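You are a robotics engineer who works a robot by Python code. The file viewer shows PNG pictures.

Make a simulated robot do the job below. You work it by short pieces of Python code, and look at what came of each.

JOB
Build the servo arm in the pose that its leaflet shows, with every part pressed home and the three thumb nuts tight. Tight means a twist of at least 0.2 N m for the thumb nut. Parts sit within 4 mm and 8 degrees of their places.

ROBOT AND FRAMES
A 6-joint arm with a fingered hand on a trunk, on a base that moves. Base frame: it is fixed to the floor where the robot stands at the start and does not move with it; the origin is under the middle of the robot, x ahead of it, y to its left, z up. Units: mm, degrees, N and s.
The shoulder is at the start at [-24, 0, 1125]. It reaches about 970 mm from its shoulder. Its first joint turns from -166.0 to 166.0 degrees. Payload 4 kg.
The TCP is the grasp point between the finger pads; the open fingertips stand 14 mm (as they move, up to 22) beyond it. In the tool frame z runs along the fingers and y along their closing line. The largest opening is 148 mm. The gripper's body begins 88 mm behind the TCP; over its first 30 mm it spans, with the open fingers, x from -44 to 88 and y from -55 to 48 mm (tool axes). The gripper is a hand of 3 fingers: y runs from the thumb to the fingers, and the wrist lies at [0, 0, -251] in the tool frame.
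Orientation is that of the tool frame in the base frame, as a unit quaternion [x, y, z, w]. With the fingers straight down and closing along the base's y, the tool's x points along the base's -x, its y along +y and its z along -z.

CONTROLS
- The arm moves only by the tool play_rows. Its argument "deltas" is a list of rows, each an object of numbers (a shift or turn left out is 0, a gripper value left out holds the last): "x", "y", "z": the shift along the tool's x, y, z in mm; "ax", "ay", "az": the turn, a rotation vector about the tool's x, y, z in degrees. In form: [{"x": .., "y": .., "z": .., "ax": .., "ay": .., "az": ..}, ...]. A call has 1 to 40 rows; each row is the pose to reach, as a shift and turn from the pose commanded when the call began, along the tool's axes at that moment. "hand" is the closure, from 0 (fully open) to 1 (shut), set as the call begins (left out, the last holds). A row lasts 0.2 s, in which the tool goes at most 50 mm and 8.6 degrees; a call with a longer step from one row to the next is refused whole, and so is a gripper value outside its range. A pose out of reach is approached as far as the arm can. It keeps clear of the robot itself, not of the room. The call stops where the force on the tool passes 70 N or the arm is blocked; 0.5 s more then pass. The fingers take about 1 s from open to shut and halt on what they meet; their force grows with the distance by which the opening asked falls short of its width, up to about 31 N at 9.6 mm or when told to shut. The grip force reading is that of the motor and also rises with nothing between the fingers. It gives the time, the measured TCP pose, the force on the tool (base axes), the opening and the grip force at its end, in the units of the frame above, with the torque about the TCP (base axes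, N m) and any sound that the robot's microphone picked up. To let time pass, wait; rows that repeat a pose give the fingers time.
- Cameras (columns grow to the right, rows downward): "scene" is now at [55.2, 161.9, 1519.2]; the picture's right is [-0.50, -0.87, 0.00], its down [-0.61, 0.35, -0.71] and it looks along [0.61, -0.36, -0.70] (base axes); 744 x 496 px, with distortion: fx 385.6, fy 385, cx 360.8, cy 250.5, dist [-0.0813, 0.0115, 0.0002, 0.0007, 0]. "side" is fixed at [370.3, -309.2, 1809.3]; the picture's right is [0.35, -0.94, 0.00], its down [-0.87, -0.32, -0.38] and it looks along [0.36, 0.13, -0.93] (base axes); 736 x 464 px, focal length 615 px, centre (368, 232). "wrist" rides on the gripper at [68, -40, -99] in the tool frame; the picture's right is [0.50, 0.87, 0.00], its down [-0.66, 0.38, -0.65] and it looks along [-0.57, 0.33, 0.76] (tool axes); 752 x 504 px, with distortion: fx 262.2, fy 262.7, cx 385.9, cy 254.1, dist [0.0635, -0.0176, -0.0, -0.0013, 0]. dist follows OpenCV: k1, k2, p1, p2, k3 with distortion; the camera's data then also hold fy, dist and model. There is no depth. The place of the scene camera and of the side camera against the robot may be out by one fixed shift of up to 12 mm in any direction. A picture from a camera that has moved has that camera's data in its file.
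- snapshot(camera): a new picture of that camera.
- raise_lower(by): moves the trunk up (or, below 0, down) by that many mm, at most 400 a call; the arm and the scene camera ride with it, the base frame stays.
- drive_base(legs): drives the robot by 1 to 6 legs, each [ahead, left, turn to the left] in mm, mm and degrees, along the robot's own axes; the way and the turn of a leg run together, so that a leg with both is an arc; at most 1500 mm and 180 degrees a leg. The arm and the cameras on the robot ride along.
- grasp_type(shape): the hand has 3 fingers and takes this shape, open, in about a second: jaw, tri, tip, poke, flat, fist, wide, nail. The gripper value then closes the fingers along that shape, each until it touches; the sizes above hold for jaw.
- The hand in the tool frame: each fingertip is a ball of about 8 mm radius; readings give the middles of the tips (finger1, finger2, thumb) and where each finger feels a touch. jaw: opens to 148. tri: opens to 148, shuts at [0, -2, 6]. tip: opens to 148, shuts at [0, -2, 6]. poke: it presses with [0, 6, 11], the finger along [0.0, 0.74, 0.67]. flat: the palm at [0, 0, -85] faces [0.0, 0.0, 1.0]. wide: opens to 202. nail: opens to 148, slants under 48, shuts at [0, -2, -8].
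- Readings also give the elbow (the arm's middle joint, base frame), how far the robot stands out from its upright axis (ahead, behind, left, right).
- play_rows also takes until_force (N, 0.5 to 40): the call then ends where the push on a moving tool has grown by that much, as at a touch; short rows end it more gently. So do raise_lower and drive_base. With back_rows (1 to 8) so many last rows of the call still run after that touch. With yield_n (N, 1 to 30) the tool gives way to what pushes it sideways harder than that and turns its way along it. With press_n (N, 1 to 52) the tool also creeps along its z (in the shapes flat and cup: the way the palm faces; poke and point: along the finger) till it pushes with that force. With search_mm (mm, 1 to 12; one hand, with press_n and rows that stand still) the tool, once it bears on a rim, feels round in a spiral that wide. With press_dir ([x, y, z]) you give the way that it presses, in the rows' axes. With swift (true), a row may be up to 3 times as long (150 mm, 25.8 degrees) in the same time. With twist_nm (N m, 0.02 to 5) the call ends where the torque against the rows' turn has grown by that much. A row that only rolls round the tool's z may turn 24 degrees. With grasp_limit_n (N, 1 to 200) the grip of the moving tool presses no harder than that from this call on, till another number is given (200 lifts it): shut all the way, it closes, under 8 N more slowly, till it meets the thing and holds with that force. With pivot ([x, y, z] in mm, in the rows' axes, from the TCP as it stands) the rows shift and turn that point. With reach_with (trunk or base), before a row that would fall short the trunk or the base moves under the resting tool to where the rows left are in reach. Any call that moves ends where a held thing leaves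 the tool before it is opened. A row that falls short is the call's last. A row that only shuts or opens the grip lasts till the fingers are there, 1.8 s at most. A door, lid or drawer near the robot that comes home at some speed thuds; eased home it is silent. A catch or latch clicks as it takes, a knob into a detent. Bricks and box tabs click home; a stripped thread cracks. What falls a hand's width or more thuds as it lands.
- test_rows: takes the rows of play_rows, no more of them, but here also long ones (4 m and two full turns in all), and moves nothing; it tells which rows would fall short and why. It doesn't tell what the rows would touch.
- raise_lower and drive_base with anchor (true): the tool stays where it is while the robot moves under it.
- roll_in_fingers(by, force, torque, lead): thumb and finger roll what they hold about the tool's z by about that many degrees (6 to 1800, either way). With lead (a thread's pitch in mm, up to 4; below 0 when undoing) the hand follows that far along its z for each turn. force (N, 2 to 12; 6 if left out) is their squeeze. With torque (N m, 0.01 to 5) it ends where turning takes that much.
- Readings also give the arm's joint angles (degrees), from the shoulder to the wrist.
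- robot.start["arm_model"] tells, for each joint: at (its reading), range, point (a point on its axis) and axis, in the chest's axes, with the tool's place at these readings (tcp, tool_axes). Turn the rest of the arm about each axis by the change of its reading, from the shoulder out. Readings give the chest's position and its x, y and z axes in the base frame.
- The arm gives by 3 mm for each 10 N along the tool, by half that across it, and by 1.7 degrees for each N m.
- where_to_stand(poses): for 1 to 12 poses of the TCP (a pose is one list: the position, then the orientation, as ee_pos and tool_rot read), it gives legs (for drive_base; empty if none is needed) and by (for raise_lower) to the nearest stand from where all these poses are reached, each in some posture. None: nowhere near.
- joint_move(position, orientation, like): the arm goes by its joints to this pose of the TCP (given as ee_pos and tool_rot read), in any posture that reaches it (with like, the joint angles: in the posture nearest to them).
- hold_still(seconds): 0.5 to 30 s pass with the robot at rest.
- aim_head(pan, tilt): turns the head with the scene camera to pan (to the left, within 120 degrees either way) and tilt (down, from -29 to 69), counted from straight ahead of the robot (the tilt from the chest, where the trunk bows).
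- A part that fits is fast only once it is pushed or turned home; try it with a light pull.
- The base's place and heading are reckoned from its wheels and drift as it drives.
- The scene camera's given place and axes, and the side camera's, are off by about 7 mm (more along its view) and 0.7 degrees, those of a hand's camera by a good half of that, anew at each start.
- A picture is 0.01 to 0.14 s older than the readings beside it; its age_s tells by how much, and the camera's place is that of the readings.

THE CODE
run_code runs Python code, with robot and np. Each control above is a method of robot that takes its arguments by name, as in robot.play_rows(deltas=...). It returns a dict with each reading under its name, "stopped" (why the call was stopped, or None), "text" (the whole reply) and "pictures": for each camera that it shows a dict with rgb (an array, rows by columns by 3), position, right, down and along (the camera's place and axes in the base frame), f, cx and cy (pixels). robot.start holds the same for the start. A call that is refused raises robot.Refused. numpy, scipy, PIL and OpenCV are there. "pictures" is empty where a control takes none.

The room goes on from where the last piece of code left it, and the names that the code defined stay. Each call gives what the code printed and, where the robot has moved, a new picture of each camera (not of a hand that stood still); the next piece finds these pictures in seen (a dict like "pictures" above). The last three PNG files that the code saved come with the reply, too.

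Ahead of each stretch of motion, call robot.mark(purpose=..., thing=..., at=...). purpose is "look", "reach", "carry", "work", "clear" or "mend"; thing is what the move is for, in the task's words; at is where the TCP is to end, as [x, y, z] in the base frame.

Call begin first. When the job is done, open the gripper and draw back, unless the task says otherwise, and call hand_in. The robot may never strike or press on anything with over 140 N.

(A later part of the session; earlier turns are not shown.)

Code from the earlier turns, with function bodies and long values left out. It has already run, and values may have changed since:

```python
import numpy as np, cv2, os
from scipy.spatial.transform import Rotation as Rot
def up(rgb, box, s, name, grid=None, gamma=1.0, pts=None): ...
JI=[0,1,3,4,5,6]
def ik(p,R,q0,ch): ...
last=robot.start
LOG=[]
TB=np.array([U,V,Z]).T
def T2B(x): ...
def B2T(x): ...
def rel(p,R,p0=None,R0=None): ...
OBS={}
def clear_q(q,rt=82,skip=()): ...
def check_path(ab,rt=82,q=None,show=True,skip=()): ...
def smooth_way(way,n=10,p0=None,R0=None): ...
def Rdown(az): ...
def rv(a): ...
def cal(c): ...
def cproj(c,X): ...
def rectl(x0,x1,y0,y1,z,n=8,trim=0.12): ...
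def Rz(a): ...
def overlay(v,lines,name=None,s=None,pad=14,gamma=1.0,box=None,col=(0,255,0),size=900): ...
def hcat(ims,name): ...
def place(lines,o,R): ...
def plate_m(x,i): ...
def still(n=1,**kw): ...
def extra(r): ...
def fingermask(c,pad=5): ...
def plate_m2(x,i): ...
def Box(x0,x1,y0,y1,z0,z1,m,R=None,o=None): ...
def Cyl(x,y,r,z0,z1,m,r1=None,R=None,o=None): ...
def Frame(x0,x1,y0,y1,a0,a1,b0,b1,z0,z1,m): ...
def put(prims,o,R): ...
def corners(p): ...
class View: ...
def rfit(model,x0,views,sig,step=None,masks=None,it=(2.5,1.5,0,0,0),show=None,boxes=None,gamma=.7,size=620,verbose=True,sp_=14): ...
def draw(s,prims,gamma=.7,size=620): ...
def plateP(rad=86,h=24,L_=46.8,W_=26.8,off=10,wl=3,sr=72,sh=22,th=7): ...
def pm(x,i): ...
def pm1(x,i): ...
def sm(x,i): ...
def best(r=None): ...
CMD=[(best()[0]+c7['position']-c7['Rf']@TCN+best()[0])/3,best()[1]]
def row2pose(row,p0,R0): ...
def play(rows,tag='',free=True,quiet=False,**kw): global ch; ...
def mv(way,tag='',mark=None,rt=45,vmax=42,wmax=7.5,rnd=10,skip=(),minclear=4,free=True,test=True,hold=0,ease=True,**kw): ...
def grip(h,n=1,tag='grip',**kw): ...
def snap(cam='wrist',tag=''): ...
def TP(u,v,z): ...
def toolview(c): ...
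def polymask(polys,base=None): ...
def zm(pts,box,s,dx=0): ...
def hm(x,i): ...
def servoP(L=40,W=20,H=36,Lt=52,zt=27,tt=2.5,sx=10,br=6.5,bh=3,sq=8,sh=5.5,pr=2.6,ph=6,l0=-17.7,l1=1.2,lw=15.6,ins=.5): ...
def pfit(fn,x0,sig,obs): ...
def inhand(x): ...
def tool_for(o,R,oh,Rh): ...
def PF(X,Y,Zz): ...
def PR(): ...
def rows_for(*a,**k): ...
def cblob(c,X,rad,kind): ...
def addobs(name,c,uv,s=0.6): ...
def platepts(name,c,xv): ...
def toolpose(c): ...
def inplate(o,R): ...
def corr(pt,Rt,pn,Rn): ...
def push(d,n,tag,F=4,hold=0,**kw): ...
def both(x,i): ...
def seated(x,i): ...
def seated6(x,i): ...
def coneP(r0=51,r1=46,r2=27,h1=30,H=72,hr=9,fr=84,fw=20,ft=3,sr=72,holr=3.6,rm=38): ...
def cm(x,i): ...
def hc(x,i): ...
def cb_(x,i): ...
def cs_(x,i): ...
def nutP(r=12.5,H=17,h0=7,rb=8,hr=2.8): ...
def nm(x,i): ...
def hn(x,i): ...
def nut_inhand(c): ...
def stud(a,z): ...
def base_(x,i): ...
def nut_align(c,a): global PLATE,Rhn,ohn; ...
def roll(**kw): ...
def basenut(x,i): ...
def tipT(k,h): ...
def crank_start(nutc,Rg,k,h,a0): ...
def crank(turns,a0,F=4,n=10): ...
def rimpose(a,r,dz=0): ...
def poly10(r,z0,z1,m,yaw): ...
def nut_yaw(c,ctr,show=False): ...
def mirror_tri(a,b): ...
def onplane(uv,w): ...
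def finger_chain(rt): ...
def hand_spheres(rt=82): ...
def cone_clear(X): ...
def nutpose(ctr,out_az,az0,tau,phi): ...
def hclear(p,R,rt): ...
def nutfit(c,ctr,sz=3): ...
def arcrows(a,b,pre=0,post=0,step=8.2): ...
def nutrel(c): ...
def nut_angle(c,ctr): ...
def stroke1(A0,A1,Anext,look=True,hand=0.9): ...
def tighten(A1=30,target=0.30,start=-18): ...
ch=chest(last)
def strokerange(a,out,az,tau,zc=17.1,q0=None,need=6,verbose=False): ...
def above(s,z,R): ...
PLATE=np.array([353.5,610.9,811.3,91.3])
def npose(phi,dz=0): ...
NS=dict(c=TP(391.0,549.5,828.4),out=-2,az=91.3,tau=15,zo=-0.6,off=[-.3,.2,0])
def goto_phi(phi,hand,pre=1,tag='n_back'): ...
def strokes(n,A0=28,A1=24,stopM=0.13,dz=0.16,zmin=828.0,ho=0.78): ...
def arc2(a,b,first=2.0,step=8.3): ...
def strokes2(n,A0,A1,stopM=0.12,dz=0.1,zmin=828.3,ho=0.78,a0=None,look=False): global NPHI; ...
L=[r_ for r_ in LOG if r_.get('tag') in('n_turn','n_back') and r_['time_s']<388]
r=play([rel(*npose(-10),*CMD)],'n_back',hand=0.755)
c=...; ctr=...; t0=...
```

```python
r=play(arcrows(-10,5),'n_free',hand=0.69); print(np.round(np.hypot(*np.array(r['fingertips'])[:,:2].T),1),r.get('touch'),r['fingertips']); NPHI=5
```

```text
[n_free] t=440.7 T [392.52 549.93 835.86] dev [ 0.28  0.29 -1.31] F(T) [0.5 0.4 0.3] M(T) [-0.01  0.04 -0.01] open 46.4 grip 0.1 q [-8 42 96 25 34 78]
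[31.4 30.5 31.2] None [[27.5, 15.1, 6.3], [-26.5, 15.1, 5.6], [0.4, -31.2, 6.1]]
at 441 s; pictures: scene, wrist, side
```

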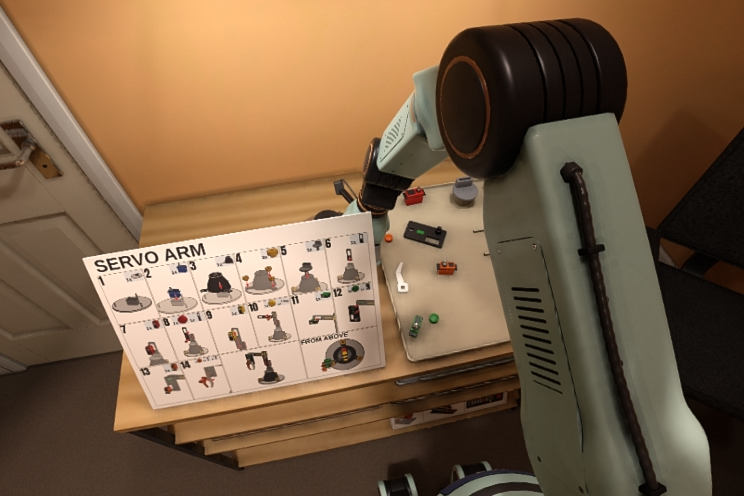

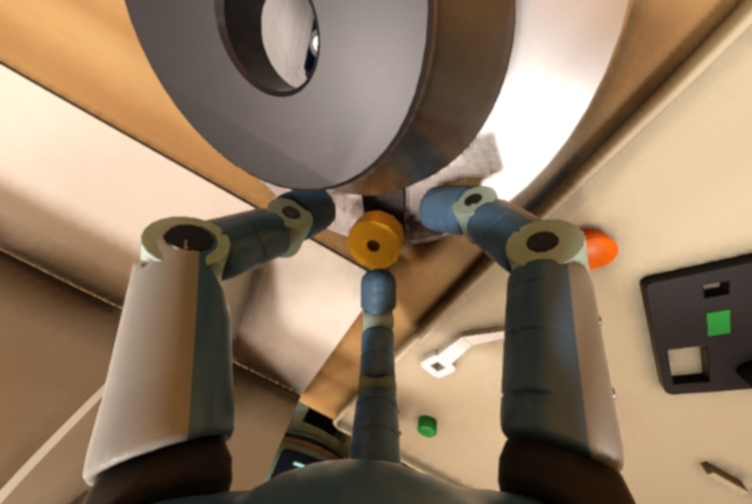

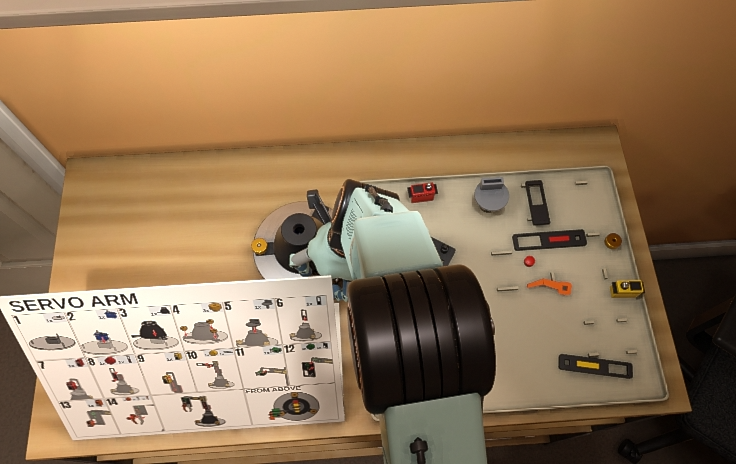

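```python
def tipr(r): return np.hypot(*np.array(r['fingertips'])[:,:2].T)
def strokes2(n,A0,A1,stopM=0.12,dz=0.085,zmin=828.3,ho=0.768,a0=None,look=False):
    global NPHI
    for k in range(n):
        NS['c'][2]=max(zmin,NS['c'][2]-dz)
        r=play(arcrows(NPHI,A1,pre=1,step=8.5),'n_turn',free=False,quiet=True,hand=0.9); NPHI=A1
        Mz=r['torque'][2]; F=B2T(r['wrist_force']); h=r.get('heard','')
        print('%d:%.2f(%.0f,%.0f,%.0f)'%(k,Mz,*F),h,r['stopped'] or '',end=' ')
        if Mz>stopM or r['stopped'] or h or np.linalg.norm(F)>8: return False
        r=play(arcrows(A1,-A0,pre=1,step=8.5),'n_back',free=True,quiet=True,hand=ho); NPHI=-A0
        if r['stopped'] or 'heard' in r or 'touch' in r: print('back',r['stopped'],r.get('heard'),r.get('touch'),B2T(r['wrist_force']).round(1))
        if r['stopped'] or 'heard' in r or tipr(r).mean()<22.5: print('tips',tipr(r)); return False
        if look: print('ang %.1f'%nut_angle(snap(),NS['c'])[0],end=' | ')
    return True
c=snap(); ctr,_=nutfit(c,NS['c'],1); print(B2T(ctr),B2T(NS['c']))
NS['c'][2]=832.8
play(arcrows(5,-11),'n_back',quiet=True,hand=0.768); NPHI=-11
t0=last['time_s']
strokes2(8,11,22.8,look=True); print(last['time_s']-t0)
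c=snap(); ctr,_=nutfit(c,NS['c'],1); print(B2T(ctr),B2T(NS['c']))
```

```text
fit [390.86 549.73 833.18] 
   +- [0.04 0.13 0.22] res [6.9] last step 0.1
[390.86 549.73 833.18] [391.  549.5 832.4]
0:0.05(0,-1,0)   back None None [[11.0, 5.5, 3.6], [-10.4, 6.1, 5.1], [-1.2, -13.3, 4.8]] [ 0.6 -0.5 -1. ]
tips [19.41 19.59 20.8 ]
3.3999999999999773
fit [389.77 549.51 833.85] 
   +- [0.1  0.27 0.49] res [9.2] last step 0.08
[389.77 549.51 833.85] [391.   549.5  832.71]
at 445 s; pictures: scene, wrist, side
```

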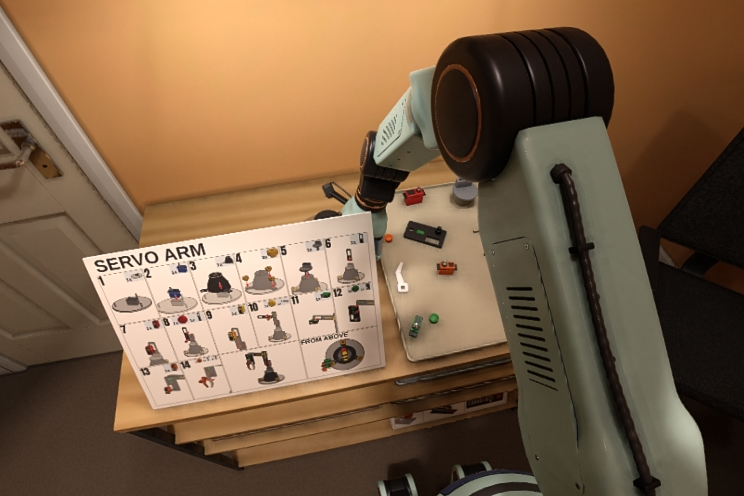

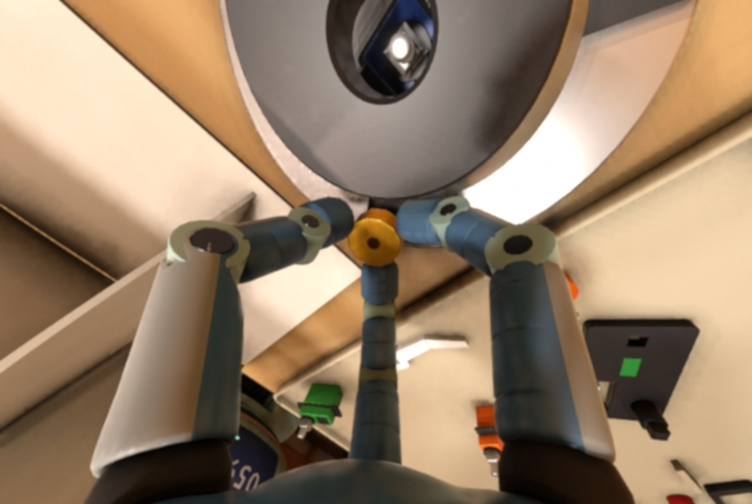

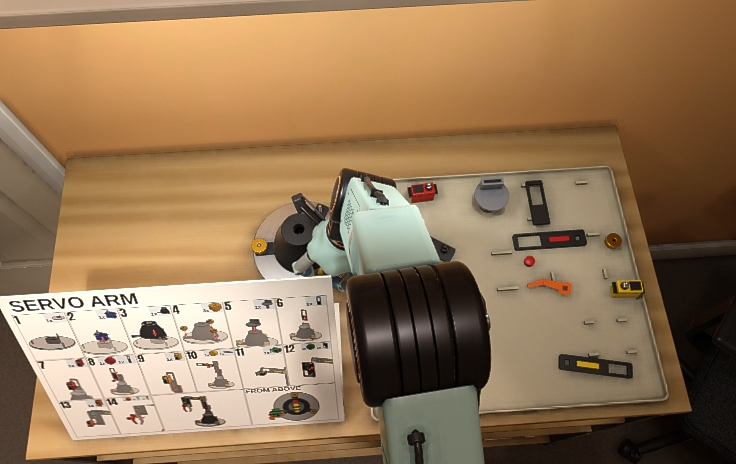

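```python
for r_ in LOG[-3:]:
    print(r_['tag'],r_['time_s'],r_['opening'],r_['grip_force'],np.round(tipr(r_),1),B2T(r_['ee_pos']).round(1),r_['torque'][2],r_.get('touch'))
def strokes2(n,A0,A1,stopM=0.10,dz=0.085,zmin=828.3,ho=0.772,hc=0.875,look=False):
    global NPHI
    for k in range(n):
        NS['c'][2]=max(zmin,NS['c'][2]-dz)
        r=play(arcrows(NPHI,A1,pre=1,step=8.5),'n_turn',free=False,quiet=True,hand=hc); NPHI=A1
        Mz=r['torque'][2]; F=B2T(r['wrist_force']); h=r.get('heard','')
        print('%d:%.2f(%.0f,%.0f,%.0f) o%.1f g%.0f'%(k,Mz,*F,r['opening'],r['grip_force']),h,r['stopped'] or '',end=' ')
        if Mz>stopM or r['stopped'] or h or np.linalg.norm(F)>8: return False
        r=play(arcrows(A1,-A0,pre=1,step=8.5),'n_back',free=True,quiet=True,hand=ho); NPHI=-A0
        if r['stopped'] or 'heard' in r or 'touch' in r: print('back',r['stopped'],r.get('heard'),r.get('touch'),B2T(r['wrist_force']).round(1))
        if r['stopped'] or 'heard' in r or tipr(r).mean()<22.5: print('tips',tipr(r)); return False
        if look: print('ang %.1f'%nut_angle(snap(),NS['c'])[0],end=' | ')
    return True
r=play(arcrows(-11,0),'n_free',hand=0.70); print(tipr(r))
c=snap(); ctr,_=nutfit(c,NS['c'],1); print(B2T(ctr),B2T(NS['c']))
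NS['c'][:2]=ctr[:2]
play(arcrows(0,-11),'n_back',quiet=True,hand=0.772); NPHI=-11
print('ang %.1f'%nut_angle(snap(),NS['c'])[0]); t0=last['time_s']
strokes2(6,11,22.8,look=True); print(last['time_s']-t0)
c=snap(); ctr,_=nutfit(c,NS['c'],1); print(B2T(ctr),B2T(NS['c']))
```

```text
n_back 441.5 33.4 0.0 [20.4 20.4 22.4] [392.3 549.9 836.5] 0.0 [[10.7, 6.2, 4.0], [-9.7, 7.4, 5.2], [-0.3, -14.6, 4.9]]
n_turn 443.0 29.8 22.0 [16.1 18.3 19.1] [391.3 549.4 836.2] 0.05 [[10.0, 5.9, 4.0], [-10.5, 6.9, 4.2], [-1.1, -14.0, 4.3]]
n_back 444.9 32.7 0.1 [19.4 19.6 20.8] [390.9 550.3 838.4] 0.01 [[11.0, 5.5, 3.6], [-10.4, 6.1, 5.1], [-1.2, -13.3, 4.8]]
[n_free] t=445.7 T [391.87 549.99 837.49] dev [-0.36  0.25  0.01] F(T) [ 0.  -0.9 -0.7] M(T) [0.01 0.02 0.  ] open 45.1 grip 0.0 q [-8 42 95 24 36 74]
[29.98 30.13 30.3 ]
fit [390.17 550.06 834.09] 
   +- [0.05 0.17 0.3 ] res [8.3] last step 0.21
[390.17 550.06 834.09] [391.   549.5  832.71]
ang 29.1
0:-0.01(1,2,0) o28.0 g31   back None None [[11.1, 3.4, 4.7], [-12.8, 6.0, 6.8], [-0.2, -14.5, 5.1]] [-0.5  0.   0.4]
tips [19.56 21.77 20.41]
3.3000000000000114
fit [390.2  549.77 832.21] 
   +- [0.11 0.26 0.42] res [8.6] last step 0.09
[390.2  549.77 832.21] [390.17 550.06 832.63]
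at 450 s; pictures: scene, wrist, side
```

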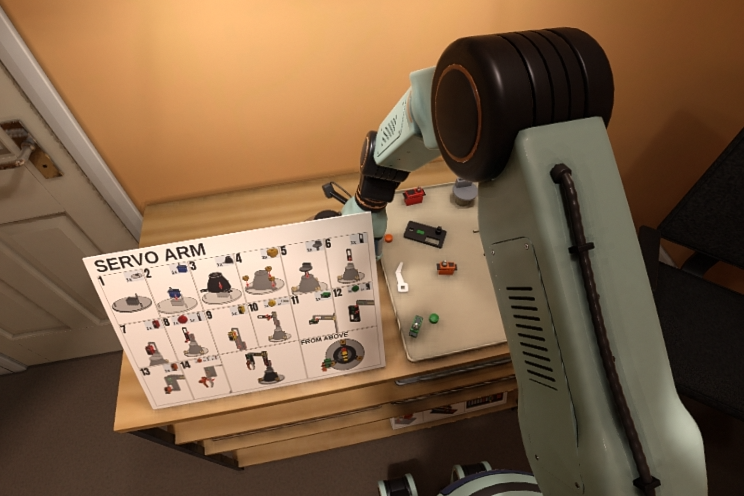

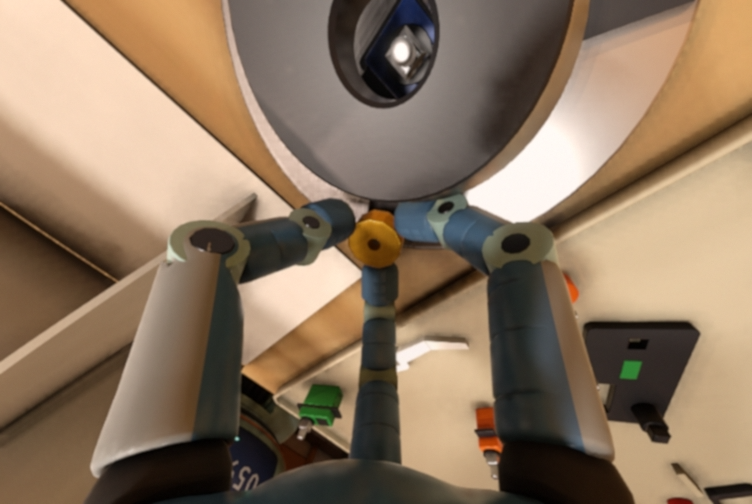

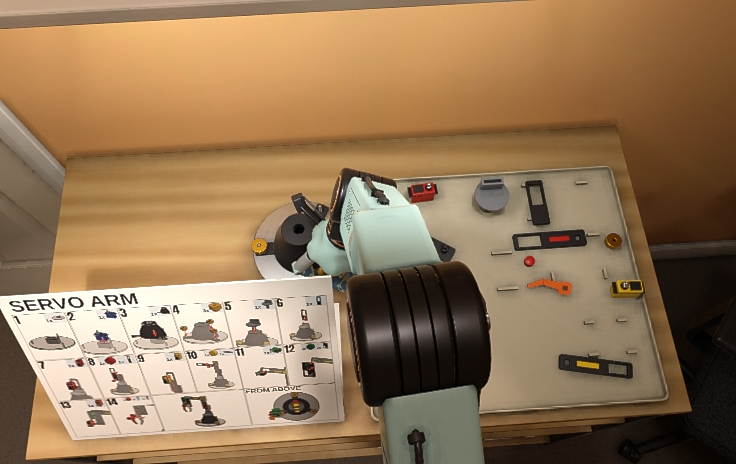

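```python
for r_ in LOG[-4:]:
    print(r_['tag'],r_['time_s'],r_['opening'],r_['grip_force'],np.round(tipr(r_),1),r_.get('touch'))
def q4(R): return [float(x) for x in Rot.from_matrix(R).as_quat()]
sv=PLATE.copy()
for yaw,ctr_,a in ((91.3,(353.5,611),330),(85,(353.5,607),330),(123,(353.5,611),210),(130,(353.5,611),210)):
    PLATE=np.array([*ctr_,811.3,yaw]); c_=stud(a,17.1); o=(yaw+a)%360; ps=[]; L=[]
    for ph in (-26,0,24):
        p,R=nutpose(c_+[0,0,1],o,yaw,14,ph); ps.append([float(x) for x in p]+q4(R))
        q,e=ik(p,R,last['joint angles'],ch); L.append((ph,round(e,1),round(clear_q(q,24,skip=('cone','table','wall'))['leaflet'][0]),round(clear_q(q,24,skip=('cone','table'))['wall'][0]),q[JI].round().astype(int).tolist()))
    print(yaw,a,L); print(robot.where_to_stand(poses=ps)['text'])
PLATE=sv
```

```text
n_free 445.7 45.1 0.0 [30.  30.1 30.3] None
n_back 446.5 34.1 0.0 [19.7 21.1 21.4] [[9.3, 6.4, 4.4], [-11.9, 6.5, 4.6], None]
n_turn 447.9 28.0 30.6 [16.5 19.4 17.1] [[9.3, 5.2, 2.9], [-12.0, 6.7, 4.9], [-0.8, -12.5, 4.1]]
n_back 449.8 33.0 0.1 [19.6 21.8 20.4] [[11.1, 3.4, 4.7], [-12.8, 6.0, 6.8], [-0.2, -14.5, 5.1]]
91.3 330 [(-26, np.float64(9.8), 7, 52, [-12, 80, 12, 1, 92, 71]), (0, np.float64(2.9), 15, 47, [-10, 80, 12, 7, 91, 95]), (24, np.float64(0.0), 58, 39, [-9, 70, 35, 11, 76, 115])]
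legs: None
by: None
85 330 [(-26, np.float64(3.1), 10, 51, [-11, 80, 12, 3, 93, 77]), (0, np.float64(0.0), 48, 49, [-9, 72, 30, 8, 82, 99]), (24, np.float64(0.0), 74, 49, [-8, 65, 44, 12, 70, 119])]
legs: None
by: None
123 210 [(-26, np.float64(0.0), 63, 196, [-6, 45, 87, 21, 41, 17]), (0, np.float64(0.0), 47, 199, [-7, 43, 94, 22, 31, 41]), (24, np.float64(0.0), 21, 193, [-8, 41, 99, 18, 23, 70])]
legs: []
by: 0.0
130 210 [(-26, np.float64(0.0), 73, 180, [-5, 47, 83, 19, 45, 12]), (0, np.float64(0.0), 57, 190, [-6, 44, 90, 22, 34, 35]), (24, np.float64(0.0), 37, 190, [-7, 42, 96, 20, 26, 61])]
legs: []
by: 0.0
at 450 s; pictures: scene, wrist, side
```

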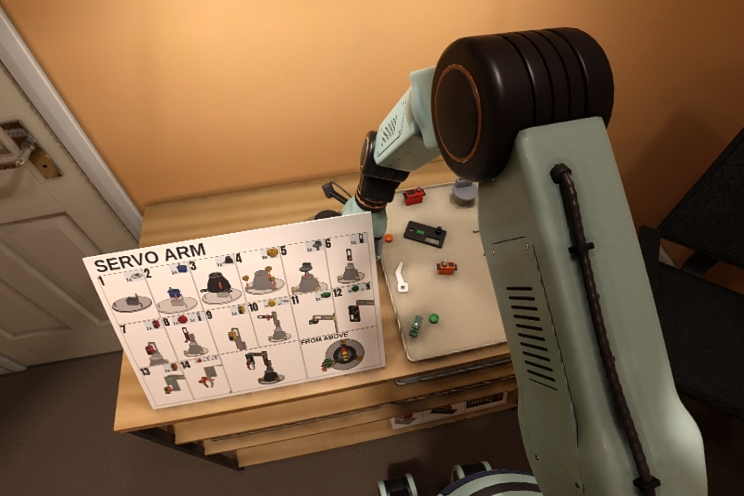

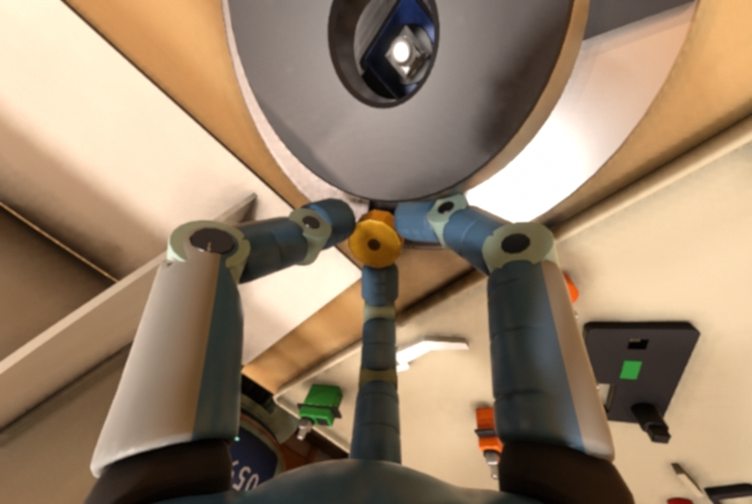

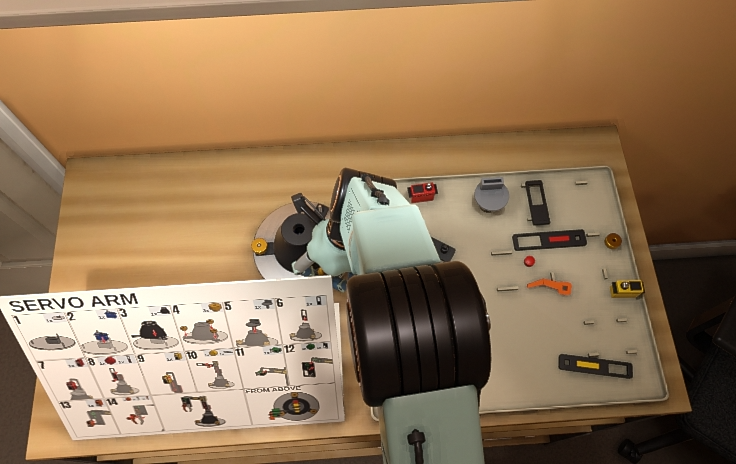

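```python
for r_ in LOG:
    if 40<r_['time_s']<121 and 'ee_pos' in r_ and 'opening' in r_: print(r_.get('tag'),r_['time_s'],B2T(r_['ee_pos']).round(0),r_['opening'],r_['grip_force'],B2T(r_['wrist_force']).round(0),r_['torque'][2])
sv=PLATE.copy(); PLATE=np.array([353.5,611,811.3,127]); NSs=dict(NS)
NS=dict(c=stud(210,17.1),out=127+210,az=127,tau=14,zo=1.0,off=[-.3,.2,0])
print([(ph,round(float(hclear(*npose(ph),19)),1),round(float(hclear(*npose(ph),24.6)),1)) for ph in (-28,-26,-24,-20,0,20,22,24,26)])
PLATE=sv; NS=NSs
```

```text
still 42.3 [351. 646. 834.] 66.8 0.1 [1. 1. 1.] -0.01
plate4 43.2 [353. 644. 884.] 66.8 0.1 [-0. -0.  1.] 0.01
blue1 46.1 [638. 565. 924.] 66.8 0.1 [-1.  1.  0.] -0.02
blue2 47.2 [644. 555. 842.] 55.0 0.0 [ 0. -0. -0.] 0.02
grip 48.7 [644. 555. 843.] 25.9 30.8 [ 0. -0. -0.] 0.0
blue3 49.8 [642. 554. 887.] 25.3 21.9 [-0.  0.  0.] 0.0
blue4 55.2 [359. 634. 885.] 24.8 21.7 [ 0.  0. -1.] 0.01
blue5 55.8 [356. 633. 874.] 24.8 22.1 [ 1.  0. -1.] -0.02
blue6 57.2 [357. 634. 871.] 24.7 30.4 [ 0.  0. -1.] 0.0
blue7 59.7 [357. 633. 864.] 24.4 31.3 [1. 3. 0.] 0.02
blue8 61.2 [358. 634. 849.] 23.8 22.2 [ 0. -1. -0.] 0.04
blue9 62.0 [358. 634. 847.] 23.8 22.0 [ 0.  0. -3.] 0.0
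blue9 62.9 [358. 634. 847.] 24.0 31.0 [ 3. -1.  2.] -0.03
blue9 63.6 [358. 634. 846.] 24.0 30.9 [ 1. -0.  6.] 0.01
blue9 64.3 [358. 634. 846.] 24.4 31.2 [ 3. -3. 14.] 0.05
rel 65.3 [359. 633. 846.] 62.8 0.1 [ 1. -0.  0.] 0.01
blue10 66.4 [359. 633. 894.] 60.9 0.0 [ 0. -0.  0.] 0.01
cone1 69.3 [635. 370. 923.] 111.0 0.0 [-0. -0.  1.] 0.0
blue11 72.7 [356. 633. 868.] 55.6 0.1 [-0. -0. -1.] -0.02
blue12 73.3 [355. 633. 847.] 55.6 0.0 [-0. -0.  1.] 0.0
grip 74.6 [355. 631. 849.] 28.5 9.8 [ 1. -0.  2.] -0.04
blue13 75.7 [356. 634. 848.] 25.4 17.9 [ 4. -0.  5.] 0.0
blue13 76.8 [357. 631. 849.] 24.5 17.8 [4. 1. 7.] 0.0
blue13 77.8 [357. 631. 848.] 25.0 18.2 [4. 0. 8.] 0.05
pull 78.7 [358. 631. 849.] 24.8 17.8 [1. 0. 2.] 0.05
pull 79.6 [358. 631. 849.] 24.3 17.1 [ 2. -1.  1.] 0.07
pull 80.5 [357. 632. 849.] 24.2 15.8 [-2.  0. -0.] -0.01
pull 81.4 [356. 631. 851.] 23.7 14.5 [-1. -0.  0.] 0.04
pull 82.1 [356. 633. 852.] 23.4 13.3 [-1.  0. -1.] 0.03
reseat 82.8 [358. 632. 850.] 23.3 13.4 [-0.  1.  0.] 0.0
reseat 83.5 [358. 632. 850.] 23.7 13.7 [ 0.  2. -0.] -0.01
reseat 84.4 [357. 633. 849.] 23.7 13.4 [-1.  0.  2.] 0.02
reseat 85.2 [357. 633. 849.] 23.9 15.0 [-1.  1.  0.] -0.02
reseat 86.3 [357. 633. 849.] 24.2 16.4 [-1.  1.  3.] 0.02
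reseat 87.0 [357. 633. 849.] 24.3 17.9 [-1.  1.  5.] -0.01
reseat 87.8 [357. 633. 849.] 24.3 16.3 [-1. -0.  4.] 0.01
out 89.0 [357. 632. 858.] 24.0 15.9 [ 0. -0. -0.] 0.0
in 90.2 [358. 632. 854.] 23.8 13.7 [-0.  0.  1.] -0.07
reseat 90.9 [357. 632. 850.] 23.8 14.6 [-0. -1. -0.] 0.01
reseat 91.6 [358. 633. 851.] 23.8 14.5 [-0.  1.  0.] 0.02
reseat 92.3 [357. 632. 848.] 23.8 14.9 [1. 3. 1.] -0.04
reseat 93.0 [357. 632. 848.] 23.8 14.9 [1. 1. 1.] -0.03
reseat 93.7 [356. 632. 850.] 23.8 14.6 [-1.  1.  5.] 0.0
reseat 94.4 [356. 632. 850.] 23.8 14.9 [0. 1. 7.] 0.03
rel 95.3 [357. 631. 848.] 52.2 0.0 [-1.  1.  0.] 0.0
over 96.4 [387. 635. 864.] 57.1 0.1 [-1. -0.  1.] 0.0
touch 97.6 [388. 635. 862.] 56.0 0.0 [-1. -0.  1.] -0.01
cone2 100.7 [636. 373. 914.] 113.6 0.0 [ 0. -0.  0.] 0.01
cone3 102.0 [636. 372. 837.] 113.6 0.0 [-1.  0.  0.] -0.01
grip 103.7 [636. 372. 837.] 84.7 25.9 [0. 0. 1.] 0.03
cone4 105.0 [636. 373. 910.] 84.8 25.2 [-1.  0. -2.] 0.0
cone5 108.1 [351. 625. 901.] 84.8 25.7 [-1. -0. -1.] -0.02
cone6 108.8 [351. 624. 871.] 84.8 25.5 [ 0.  0. -0.] 0.03
cone7 109.3 [352. 625. 866.] 84.8 25.1 [-1. -0. -0.] -0.01
cone8 111.9 [352. 625. 844.] 84.9 26.2 [1. 2. 1.] 0.03
conepress 112.6 [351. 624. 844.] 84.8 25.6 [2. 2. 3.] 0.05
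conepress 113.3 [351. 625. 843.] 84.8 26.3 [1. 0. 4.] -0.02
conepress 114.0 [352. 625. 843.] 84.9 26.1 [ 0. -0.  8.] -0.06
rel 116.5 [352. 624. 840.] 118.8 0.0 [-1. -0. -0.] 0.02
cone9 117.7 [353. 624. 915.] 118.8 0.1 [1. 0. 0.] 0.03
tip 118.6 [353. 624. 914.] 145.6 0.1 [-1. -0.  0.] 0.0
[(-28, -1.8, -4.5), (-26, -0.9, -3.6), (-24, -0.1, -2.7), (-20, 1.4, -0.8), (0, 8.4, 7.4), (20, 1.4, -0.8), (22, 0.6, -1.8), (24, -0.1, -2.7), (26, -0.9, -3.7)]
at 450 s; pictures: none, as the robot has not moved
```

```python
OBS['cone']=(PF(0,0,37),TB,np.array([24.,24,38]))
p,R=npose(3); p1=p+T2B([14,-14,60])
way=[(p+[0,0,4],R),(p1,R)]
w=smooth_way(way,5,*CMD); rows,ab=rows_for(w,*CMD,vmax=30,wmax=7.5); print([round(hclear(p,R,30)) for p,R in ab])
mv(way,'n2_off',mark=('clear','second thumb nut'),rt=30,skip=('cone','table'),hand=0.70,vmax=30,rnd=5)
Rc=Rdown(151.3); cc_=PF(0,0,0)
way=[(TP(392,560,922),Rdown(115)),(np.r_[cc_[:2],925],Rdown(148)),(np.r_[cc_[:2],885],Rc),(np.r_[cc_[:2],843],Rc)]
w=smooth_way(way,6,*CMD); rows,ab=rows_for(w,*CMD,vmax=30,wmax=7.5); print([round(hclear(p,R,60)) for p,R in ab],[round(hclear(p,R,35)) for p,R in ab]); check_path(ab,60,skip=('cone','table'))
```

```text
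[1, 5, 19, 36, 42]
[n2_off] t=451.2 T [405.6  535.5  897.54] dev [ 0.2  -0.74  0.14] F(T) [-0.2  0.2  0.1] M(T) [-0.    0.02  0.04] open 45.0 grip 0.0 q [-7 34 99 22 39 78]
[40, 33, 27, 23, 22, 23, 24, 28, 29, 19, 8, 5] [39, 32, 27, 23, 21, 22, 23, 23, 14, -4, -15, -19]
rows 12 ikerr 0.0 maxdq 6.9 qend [-17.  51.   0.  73.  -3.  49.  44.] {'leaflet': (37, 28, 0), 'wall': (156, 6, 8)}
at 451 s; pictures: scene, wrist, side
```

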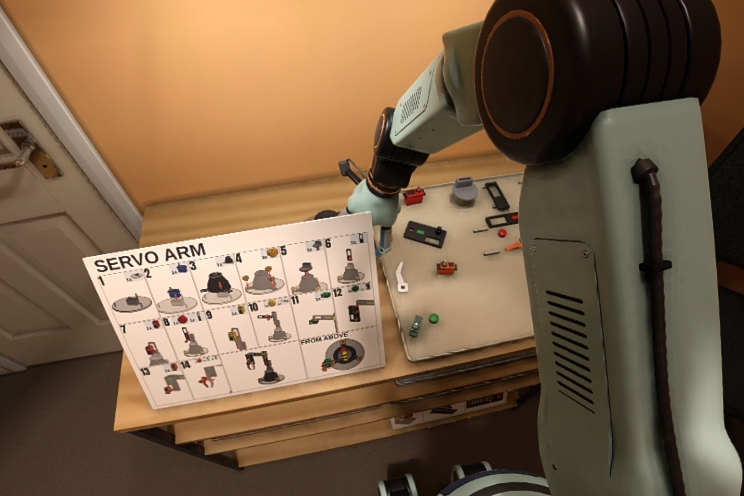

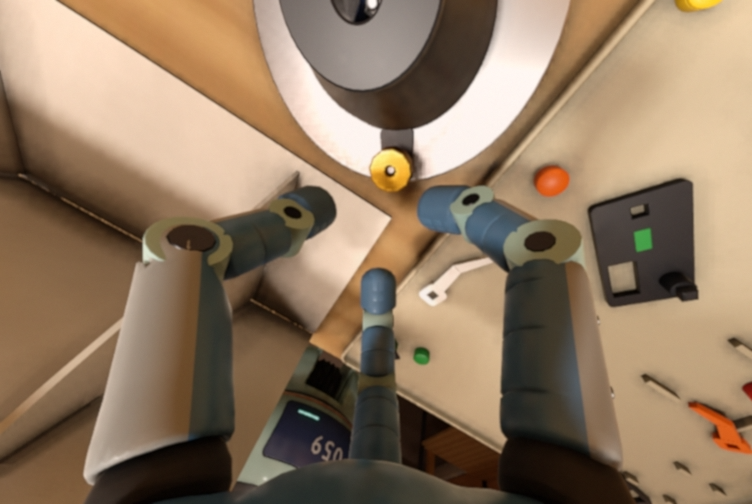

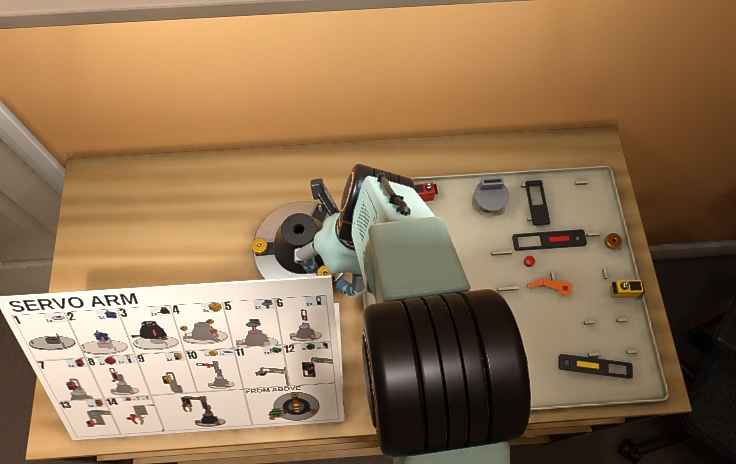

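```python
c=snap(); x=rfit(base_,PLATE,[cal(c)],[2,2,.3,1],masks=[fingermask(c,4)],it=(1,.5,0,0))
mv(way,'cone_grasp',mark=('reach','base (cone on its plate)'),rt=64,skip=('cone','table'),hand=0.24,vmax=30,rnd=6)
r=grip(0.5,1)
```

```text
fit [353.63 609.73 811.43  91.28] 
   +- [0.02 0.02 0.05 0.05] res [15.0] last step 0.03
[cone_grasp] t=454.1 T [353.22 610.94 841.97] dev [-0.28  0.04 -1.03] F(T) [ 0.2 -0.1  0.2] M(T) [ 0.02  0.   -0.01] open 111.4 grip 0.0 q [-17  51  73  -3  49  44]
[grip] t=455.3 T [353.73 611.93 843.38] dev [0.32 1.02 0.69] F(T) [1.2 2.3 0.5] M(T) [ 0.04 -0.05 -0.09] open 84.5 grip 30.8 q [-17  51  73  -3  49  45]
   meanF(T) [0.23 0.85 0.07]
   tips [[41.4, 23.6, 6.0], [-42.4, 25.5, 6.5], [-0.5, -52.4, 5.9]] touch [[39.5, 21.9, 7.5], [-39.0, 21.8, 7.0], [-0.5, -47.2, 6.8]]
at 455 s; pictures: scene, wrist, side
```

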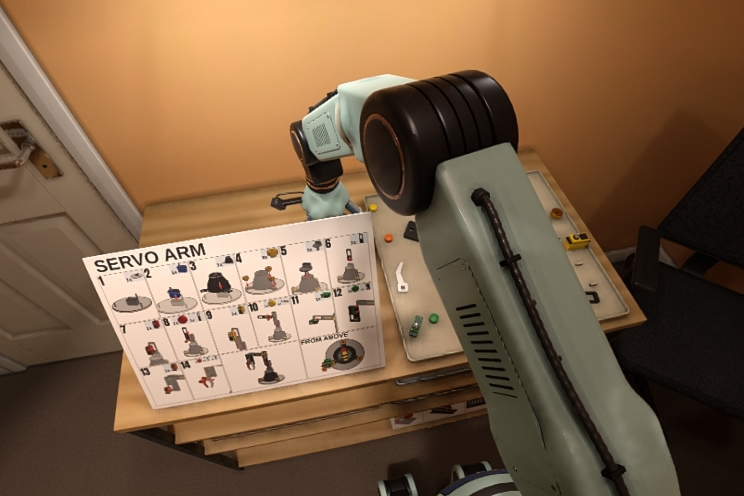

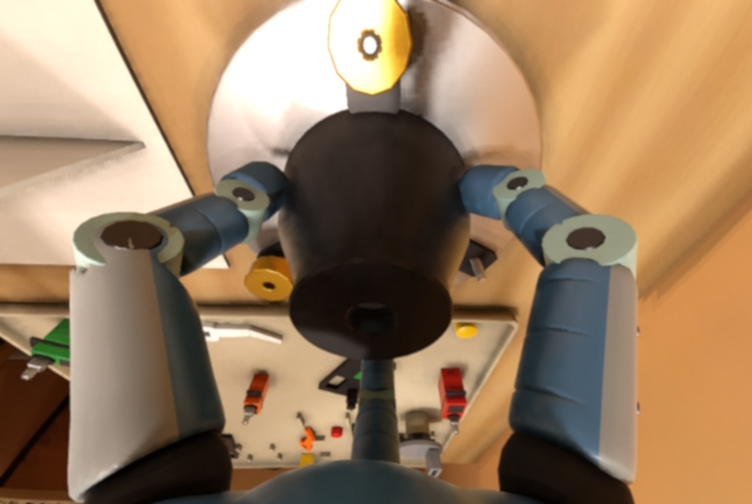

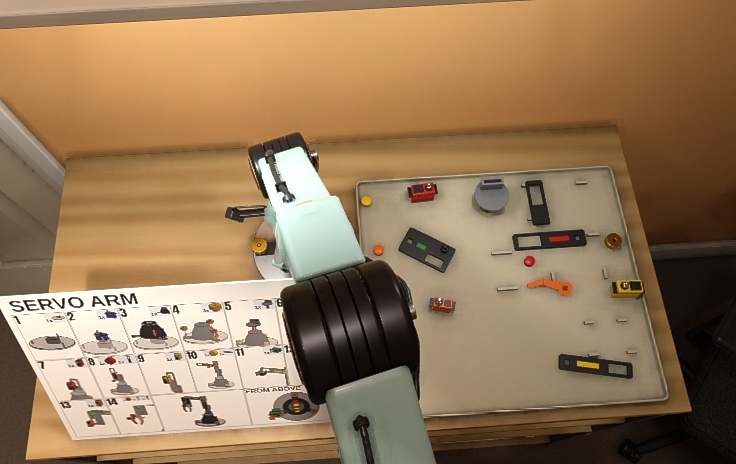

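```python
robot.mark(purpose='work',thing='base (cone on its plate)',at=[float(x) for x in CMD[0]])
rows=[rel(CMD[0]+T2B([0,1.0,.6])*min(1,a/20),Rz(a)@CMD[1],*CMD) for a in (2,7,14,21,28,35,40,42)]
r=play(rows,'turn1',free=False); print(r['fingertips'])
c=snap(); x=rfit(base_,PLATE+[0,0,0,37],[cal(c)],[2,2,.3,5],masks=[fingermask(c,4)],it=(3,2,1,.5,0,0),show='a.png')
```

```text
[turn1] t=457.5 T [354.66 612.03 843.41] dev [1.24 0.11 0.12] F(T) [2.7 0.5 2.2] M(T) [-0.03 -0.06 -0.99] open 83.2 grip 29.7 q [-17  51  73  -3  50   4]
[[44.4, 25.0, 5.9], [-40.7, 22.1, 5.7], [-0.5, -52.4, 5.9]]
fit [351.69 608.93 811.1  126.75] 
   +- [0.02 0.02 0.02 0.03] res [13.0] last step 0.16
at 457 s; pictures: scene, wrist, side, a.png
```

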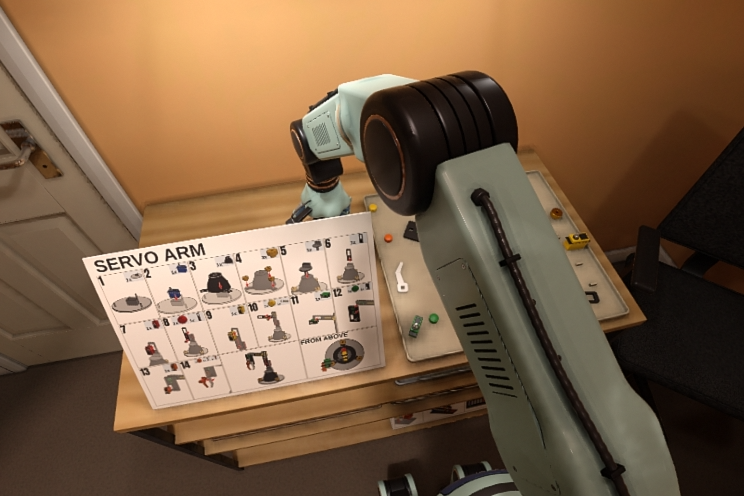

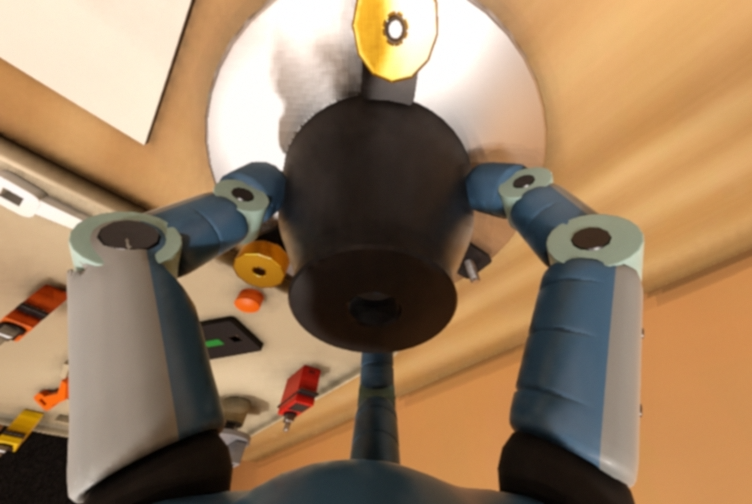

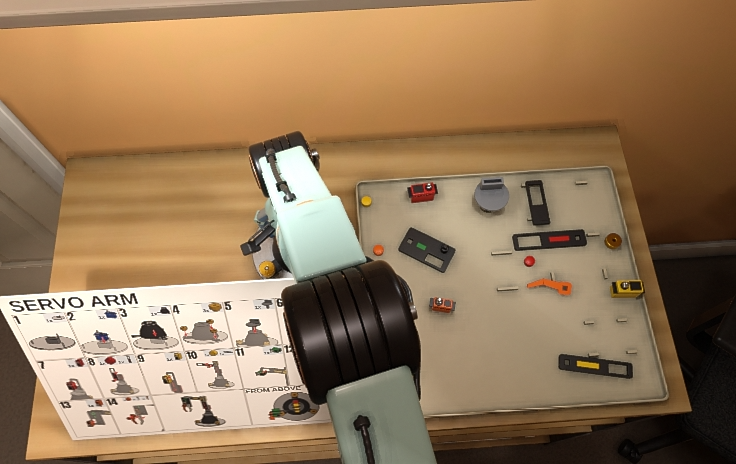

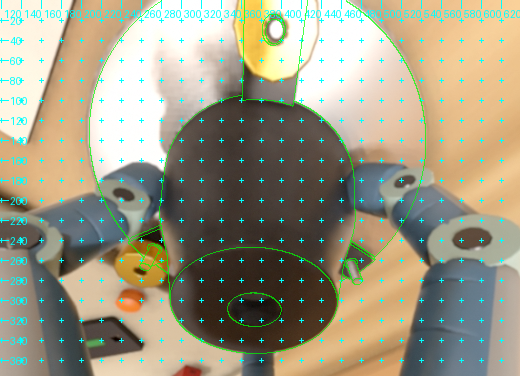

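```python
PLATE=np.array([352.2,609.3,811.3,126.75]); OBS['cone']=(PF(0,0,37),TB,np.array([24.,24,38]))
p,R=CMD[0].copy(),CMD[1].copy()
robot.mark(purpose='clear',thing='base (cone on its plate)',at=[float(x) for x in p+[0,0,70]])
rows=[rel(p,Rz(-3)@R,*CMD)]*2+[rel(p+[0,0,z],Rz(-a)@R,*CMD) for z,a in ((6,5),(22,8),(46,12),(68,19))]
r=play(rows,'cone_rel',hand=0.26)
NS=dict(c=stud(210,21.6),out=PLATE[3]+210,az=PLATE[3],tau=14,zo=1.0,off=[-.3,.2,0])
p,R=npose(0)
way=[(TP(380,597,925),rv(.5*np.degrees(Rot.from_matrix(R@CMD[1].T).as_rotvec()))@CMD[1]),(p-R[:,2]*75,R),(p-R[:,2]*28,R)]
w=smooth_way(way,6,*CMD); rows,ab=rows_for(w,*CMD,vmax=30,wmax=7.5); print([round(hclear(p,R,26)) for p,R in ab],[round(hclear(p,R,55)) for p,R in ab])
mv(way,'n2_again',mark=('reach','second thumb nut'),rt=26,skip=('cone','table'),hand=0.75,vmax=30,rnd=6,hold=1)
c=snap(); ctr,_=nutfit(c,NS['c'],1); print(B2T(ctr),B2T(NS['c']),tipr(last))
```

```text
[cone_rel] t=459.2 T [352.8  611.64 910.43] dev [-0.62 -0.28 -0.86] F(T) [ 0.   0.  -0.9] M(T) [-0.01  0.03  0.01] open 110.6 grip 0.0 q [-18  44  73  -3  55  21]
[13, 17, 22, 24, 24, 31, 40, 30, 23] [23, 23, 25, 27, 28, 32, 41, 31, 25]
[n2_again] t=461.6 T [425.24 577.39 866.01] dev [-0.23 -0.41 -0.49] F(T) [ 0.5  0.1 -0.7] M(T) [-0.01  0.02  0.  ] open 37.6 grip 0.0 q [-6 39 94 21 35 38]
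fit [419.35 578.81 831.82] 
   +- [0.1  0.11 0.42] res [16.2] last step 0.09
[419.35 578.81 831.82] [418.35 580.88 832.9 ] [26.35 26.21 25.5 ]
at 462 s; pictures: scene, wrist, side
```

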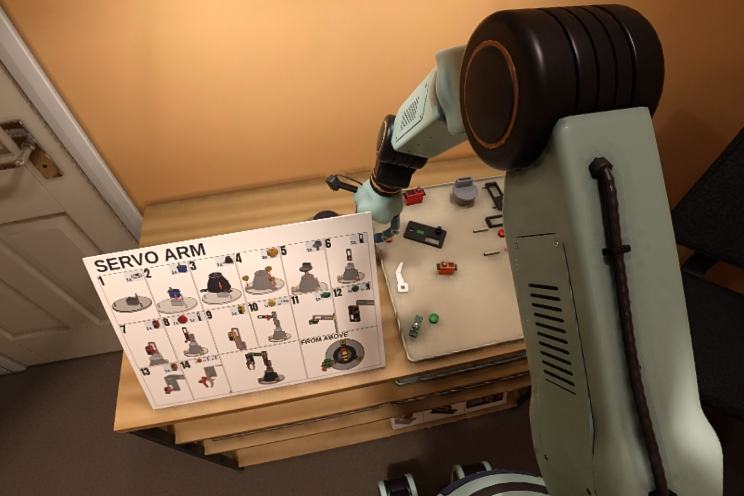

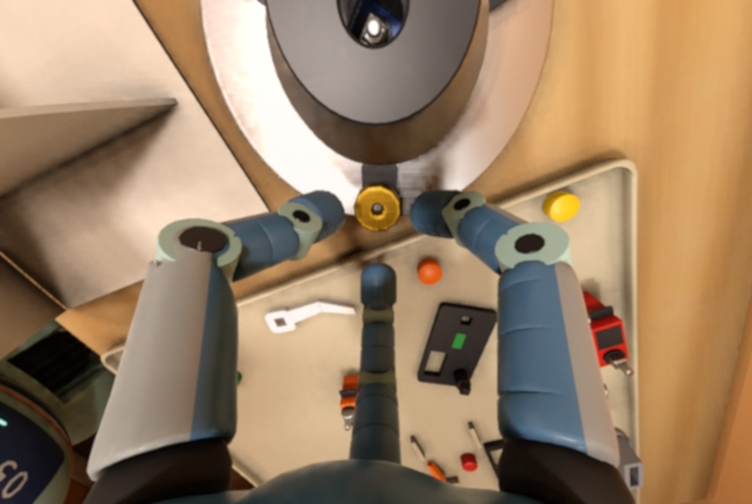

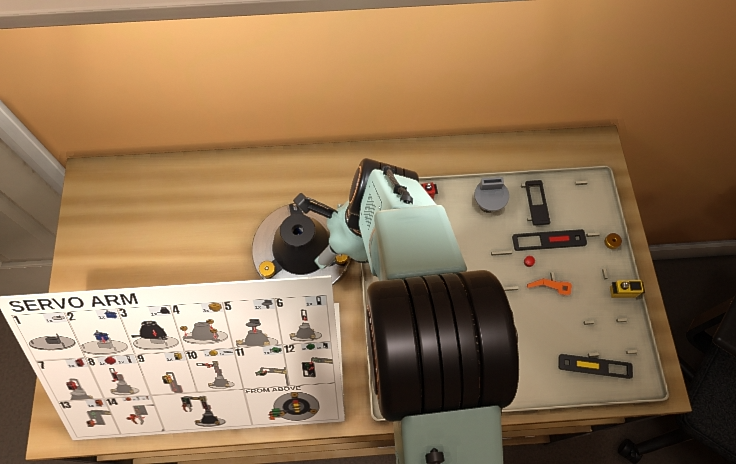

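```python
x=rfit(base_,PLATE,[cal(c)],[2,2,.3,1],masks=[polymask([[(350,182),(405,182),(405,235),(350,235)]],fingermask(c,4))],it=(1,.5,0,0))
PLATE=np.array([x[0],x[1],811.3,x[3]]); print(B2T(stud(210,0)))
NS['c']=TP(419.2,579.0,832.4); NS['out']=PLATE[3]+210; NS['az']=PLATE[3]
p,R=npose(0)
mv([(p-R[:,2]*12,R),npose(-8),npose(-20)],'n2_at',rt=26,skip=('cone','table'),vmax=12,rnd=0); NPHI=-20; print(tipr(last),last.get('touch'))
robot.mark(purpose='work',thing='second thumb nut',at=[float(x) for x in npose(0)[0]])
print('ang %.1f'%nut_angle(snap(),NS['c'])[0]); t0=last['time_s']
strokes2(4,23,22,look=True,dz=0.125,ho=0.772,hc=0.89); print(last['time_s']-t0)
c=snap(); ctr,_=nutfit(c,NS['c'],1); print(B2T(ctr),B2T(NS['c']))
```

```text
fit [351.91 609.49 811.7  126.26] 
   +- [0.02 0.02 0.04 0.05] res [11.0] last step 0.08
[417.81 580.5  811.3 ]
[n2_at] t=463.1 T [420.27 579.73 837.97] dev [ 0.1   0.82 -0.86] F(T) [ 0.2 -0.4 -0.3] M(T) [-0.02  0.04  0.02] open 37.6 grip 0.1 q [-6 45 88 21 40 20]
[26.35 26.21 25.5 ] None
ang 26.2
0:0.04(-2,-3,0) o25.1 g22   ang 24.2 | 1:0.04(-1,-3,0) o22.6 g20   ang 9.6 | 2:0.05(-3,-3,1) o23.6 g23   ang 3.7 | 3:0.03(-2,-3,-0) o24.4 g26   ang 22.7 | 18.299999999999955
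fit [420.41 579.42 831.43] 
   +- [0.09 0.11 0.14] res [12.2] last step 0.07
[420.41 579.42 831.43] [419.2 579.  831.9]
at 481 s; pictures: scene, wrist, side
```

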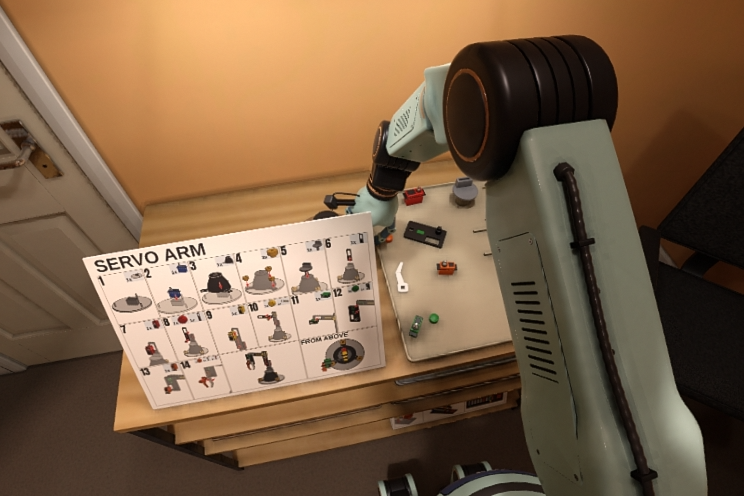

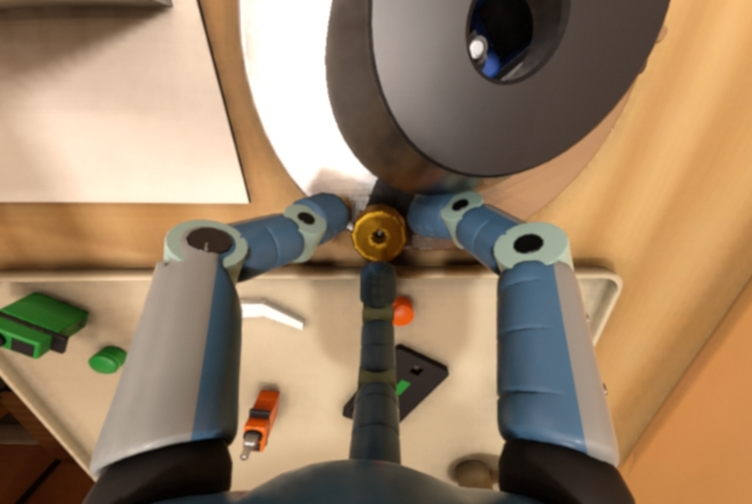

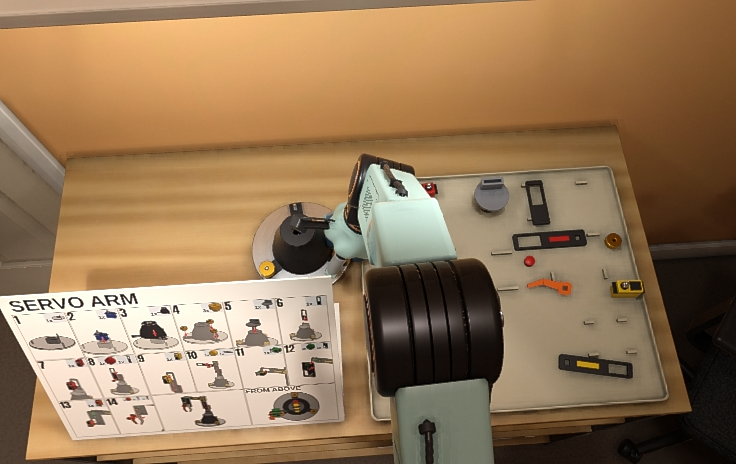

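```python
NS['c']=TP(419.3,578.6,831.6); t0=last['time_s']
ok=strokes2(10,25,23,dz=0.125,ho=0.772,hc=0.895); print(last['time_s']-t0)
c=snap(); ctr,_=nutfit(c,NS['c'],1); print(B2T(ctr),B2T(NS['c']))
up(c['rgb'],(320,180,440,290),7,'a.png',gamma=.8)
```

```text
0:0.03(-1,-1,-1) o24.4 g23   1:0.05(-2,-1,-0) o25.4 g25   back None None [[12.7, 6.7, 3.2], None, None] [ 0.4  0.1 -0.3]
tips [21.91 19.75 22.61]
8.600000000000023
fit [419.35 579.15 830.43] 
   +- [0.24 0.21 0.37] res [12.9] last step 0.5
[419.35 579.15 830.43] [419.3  578.6  831.35]
at 490 s; pictures: scene, wrist, side, a.png
```

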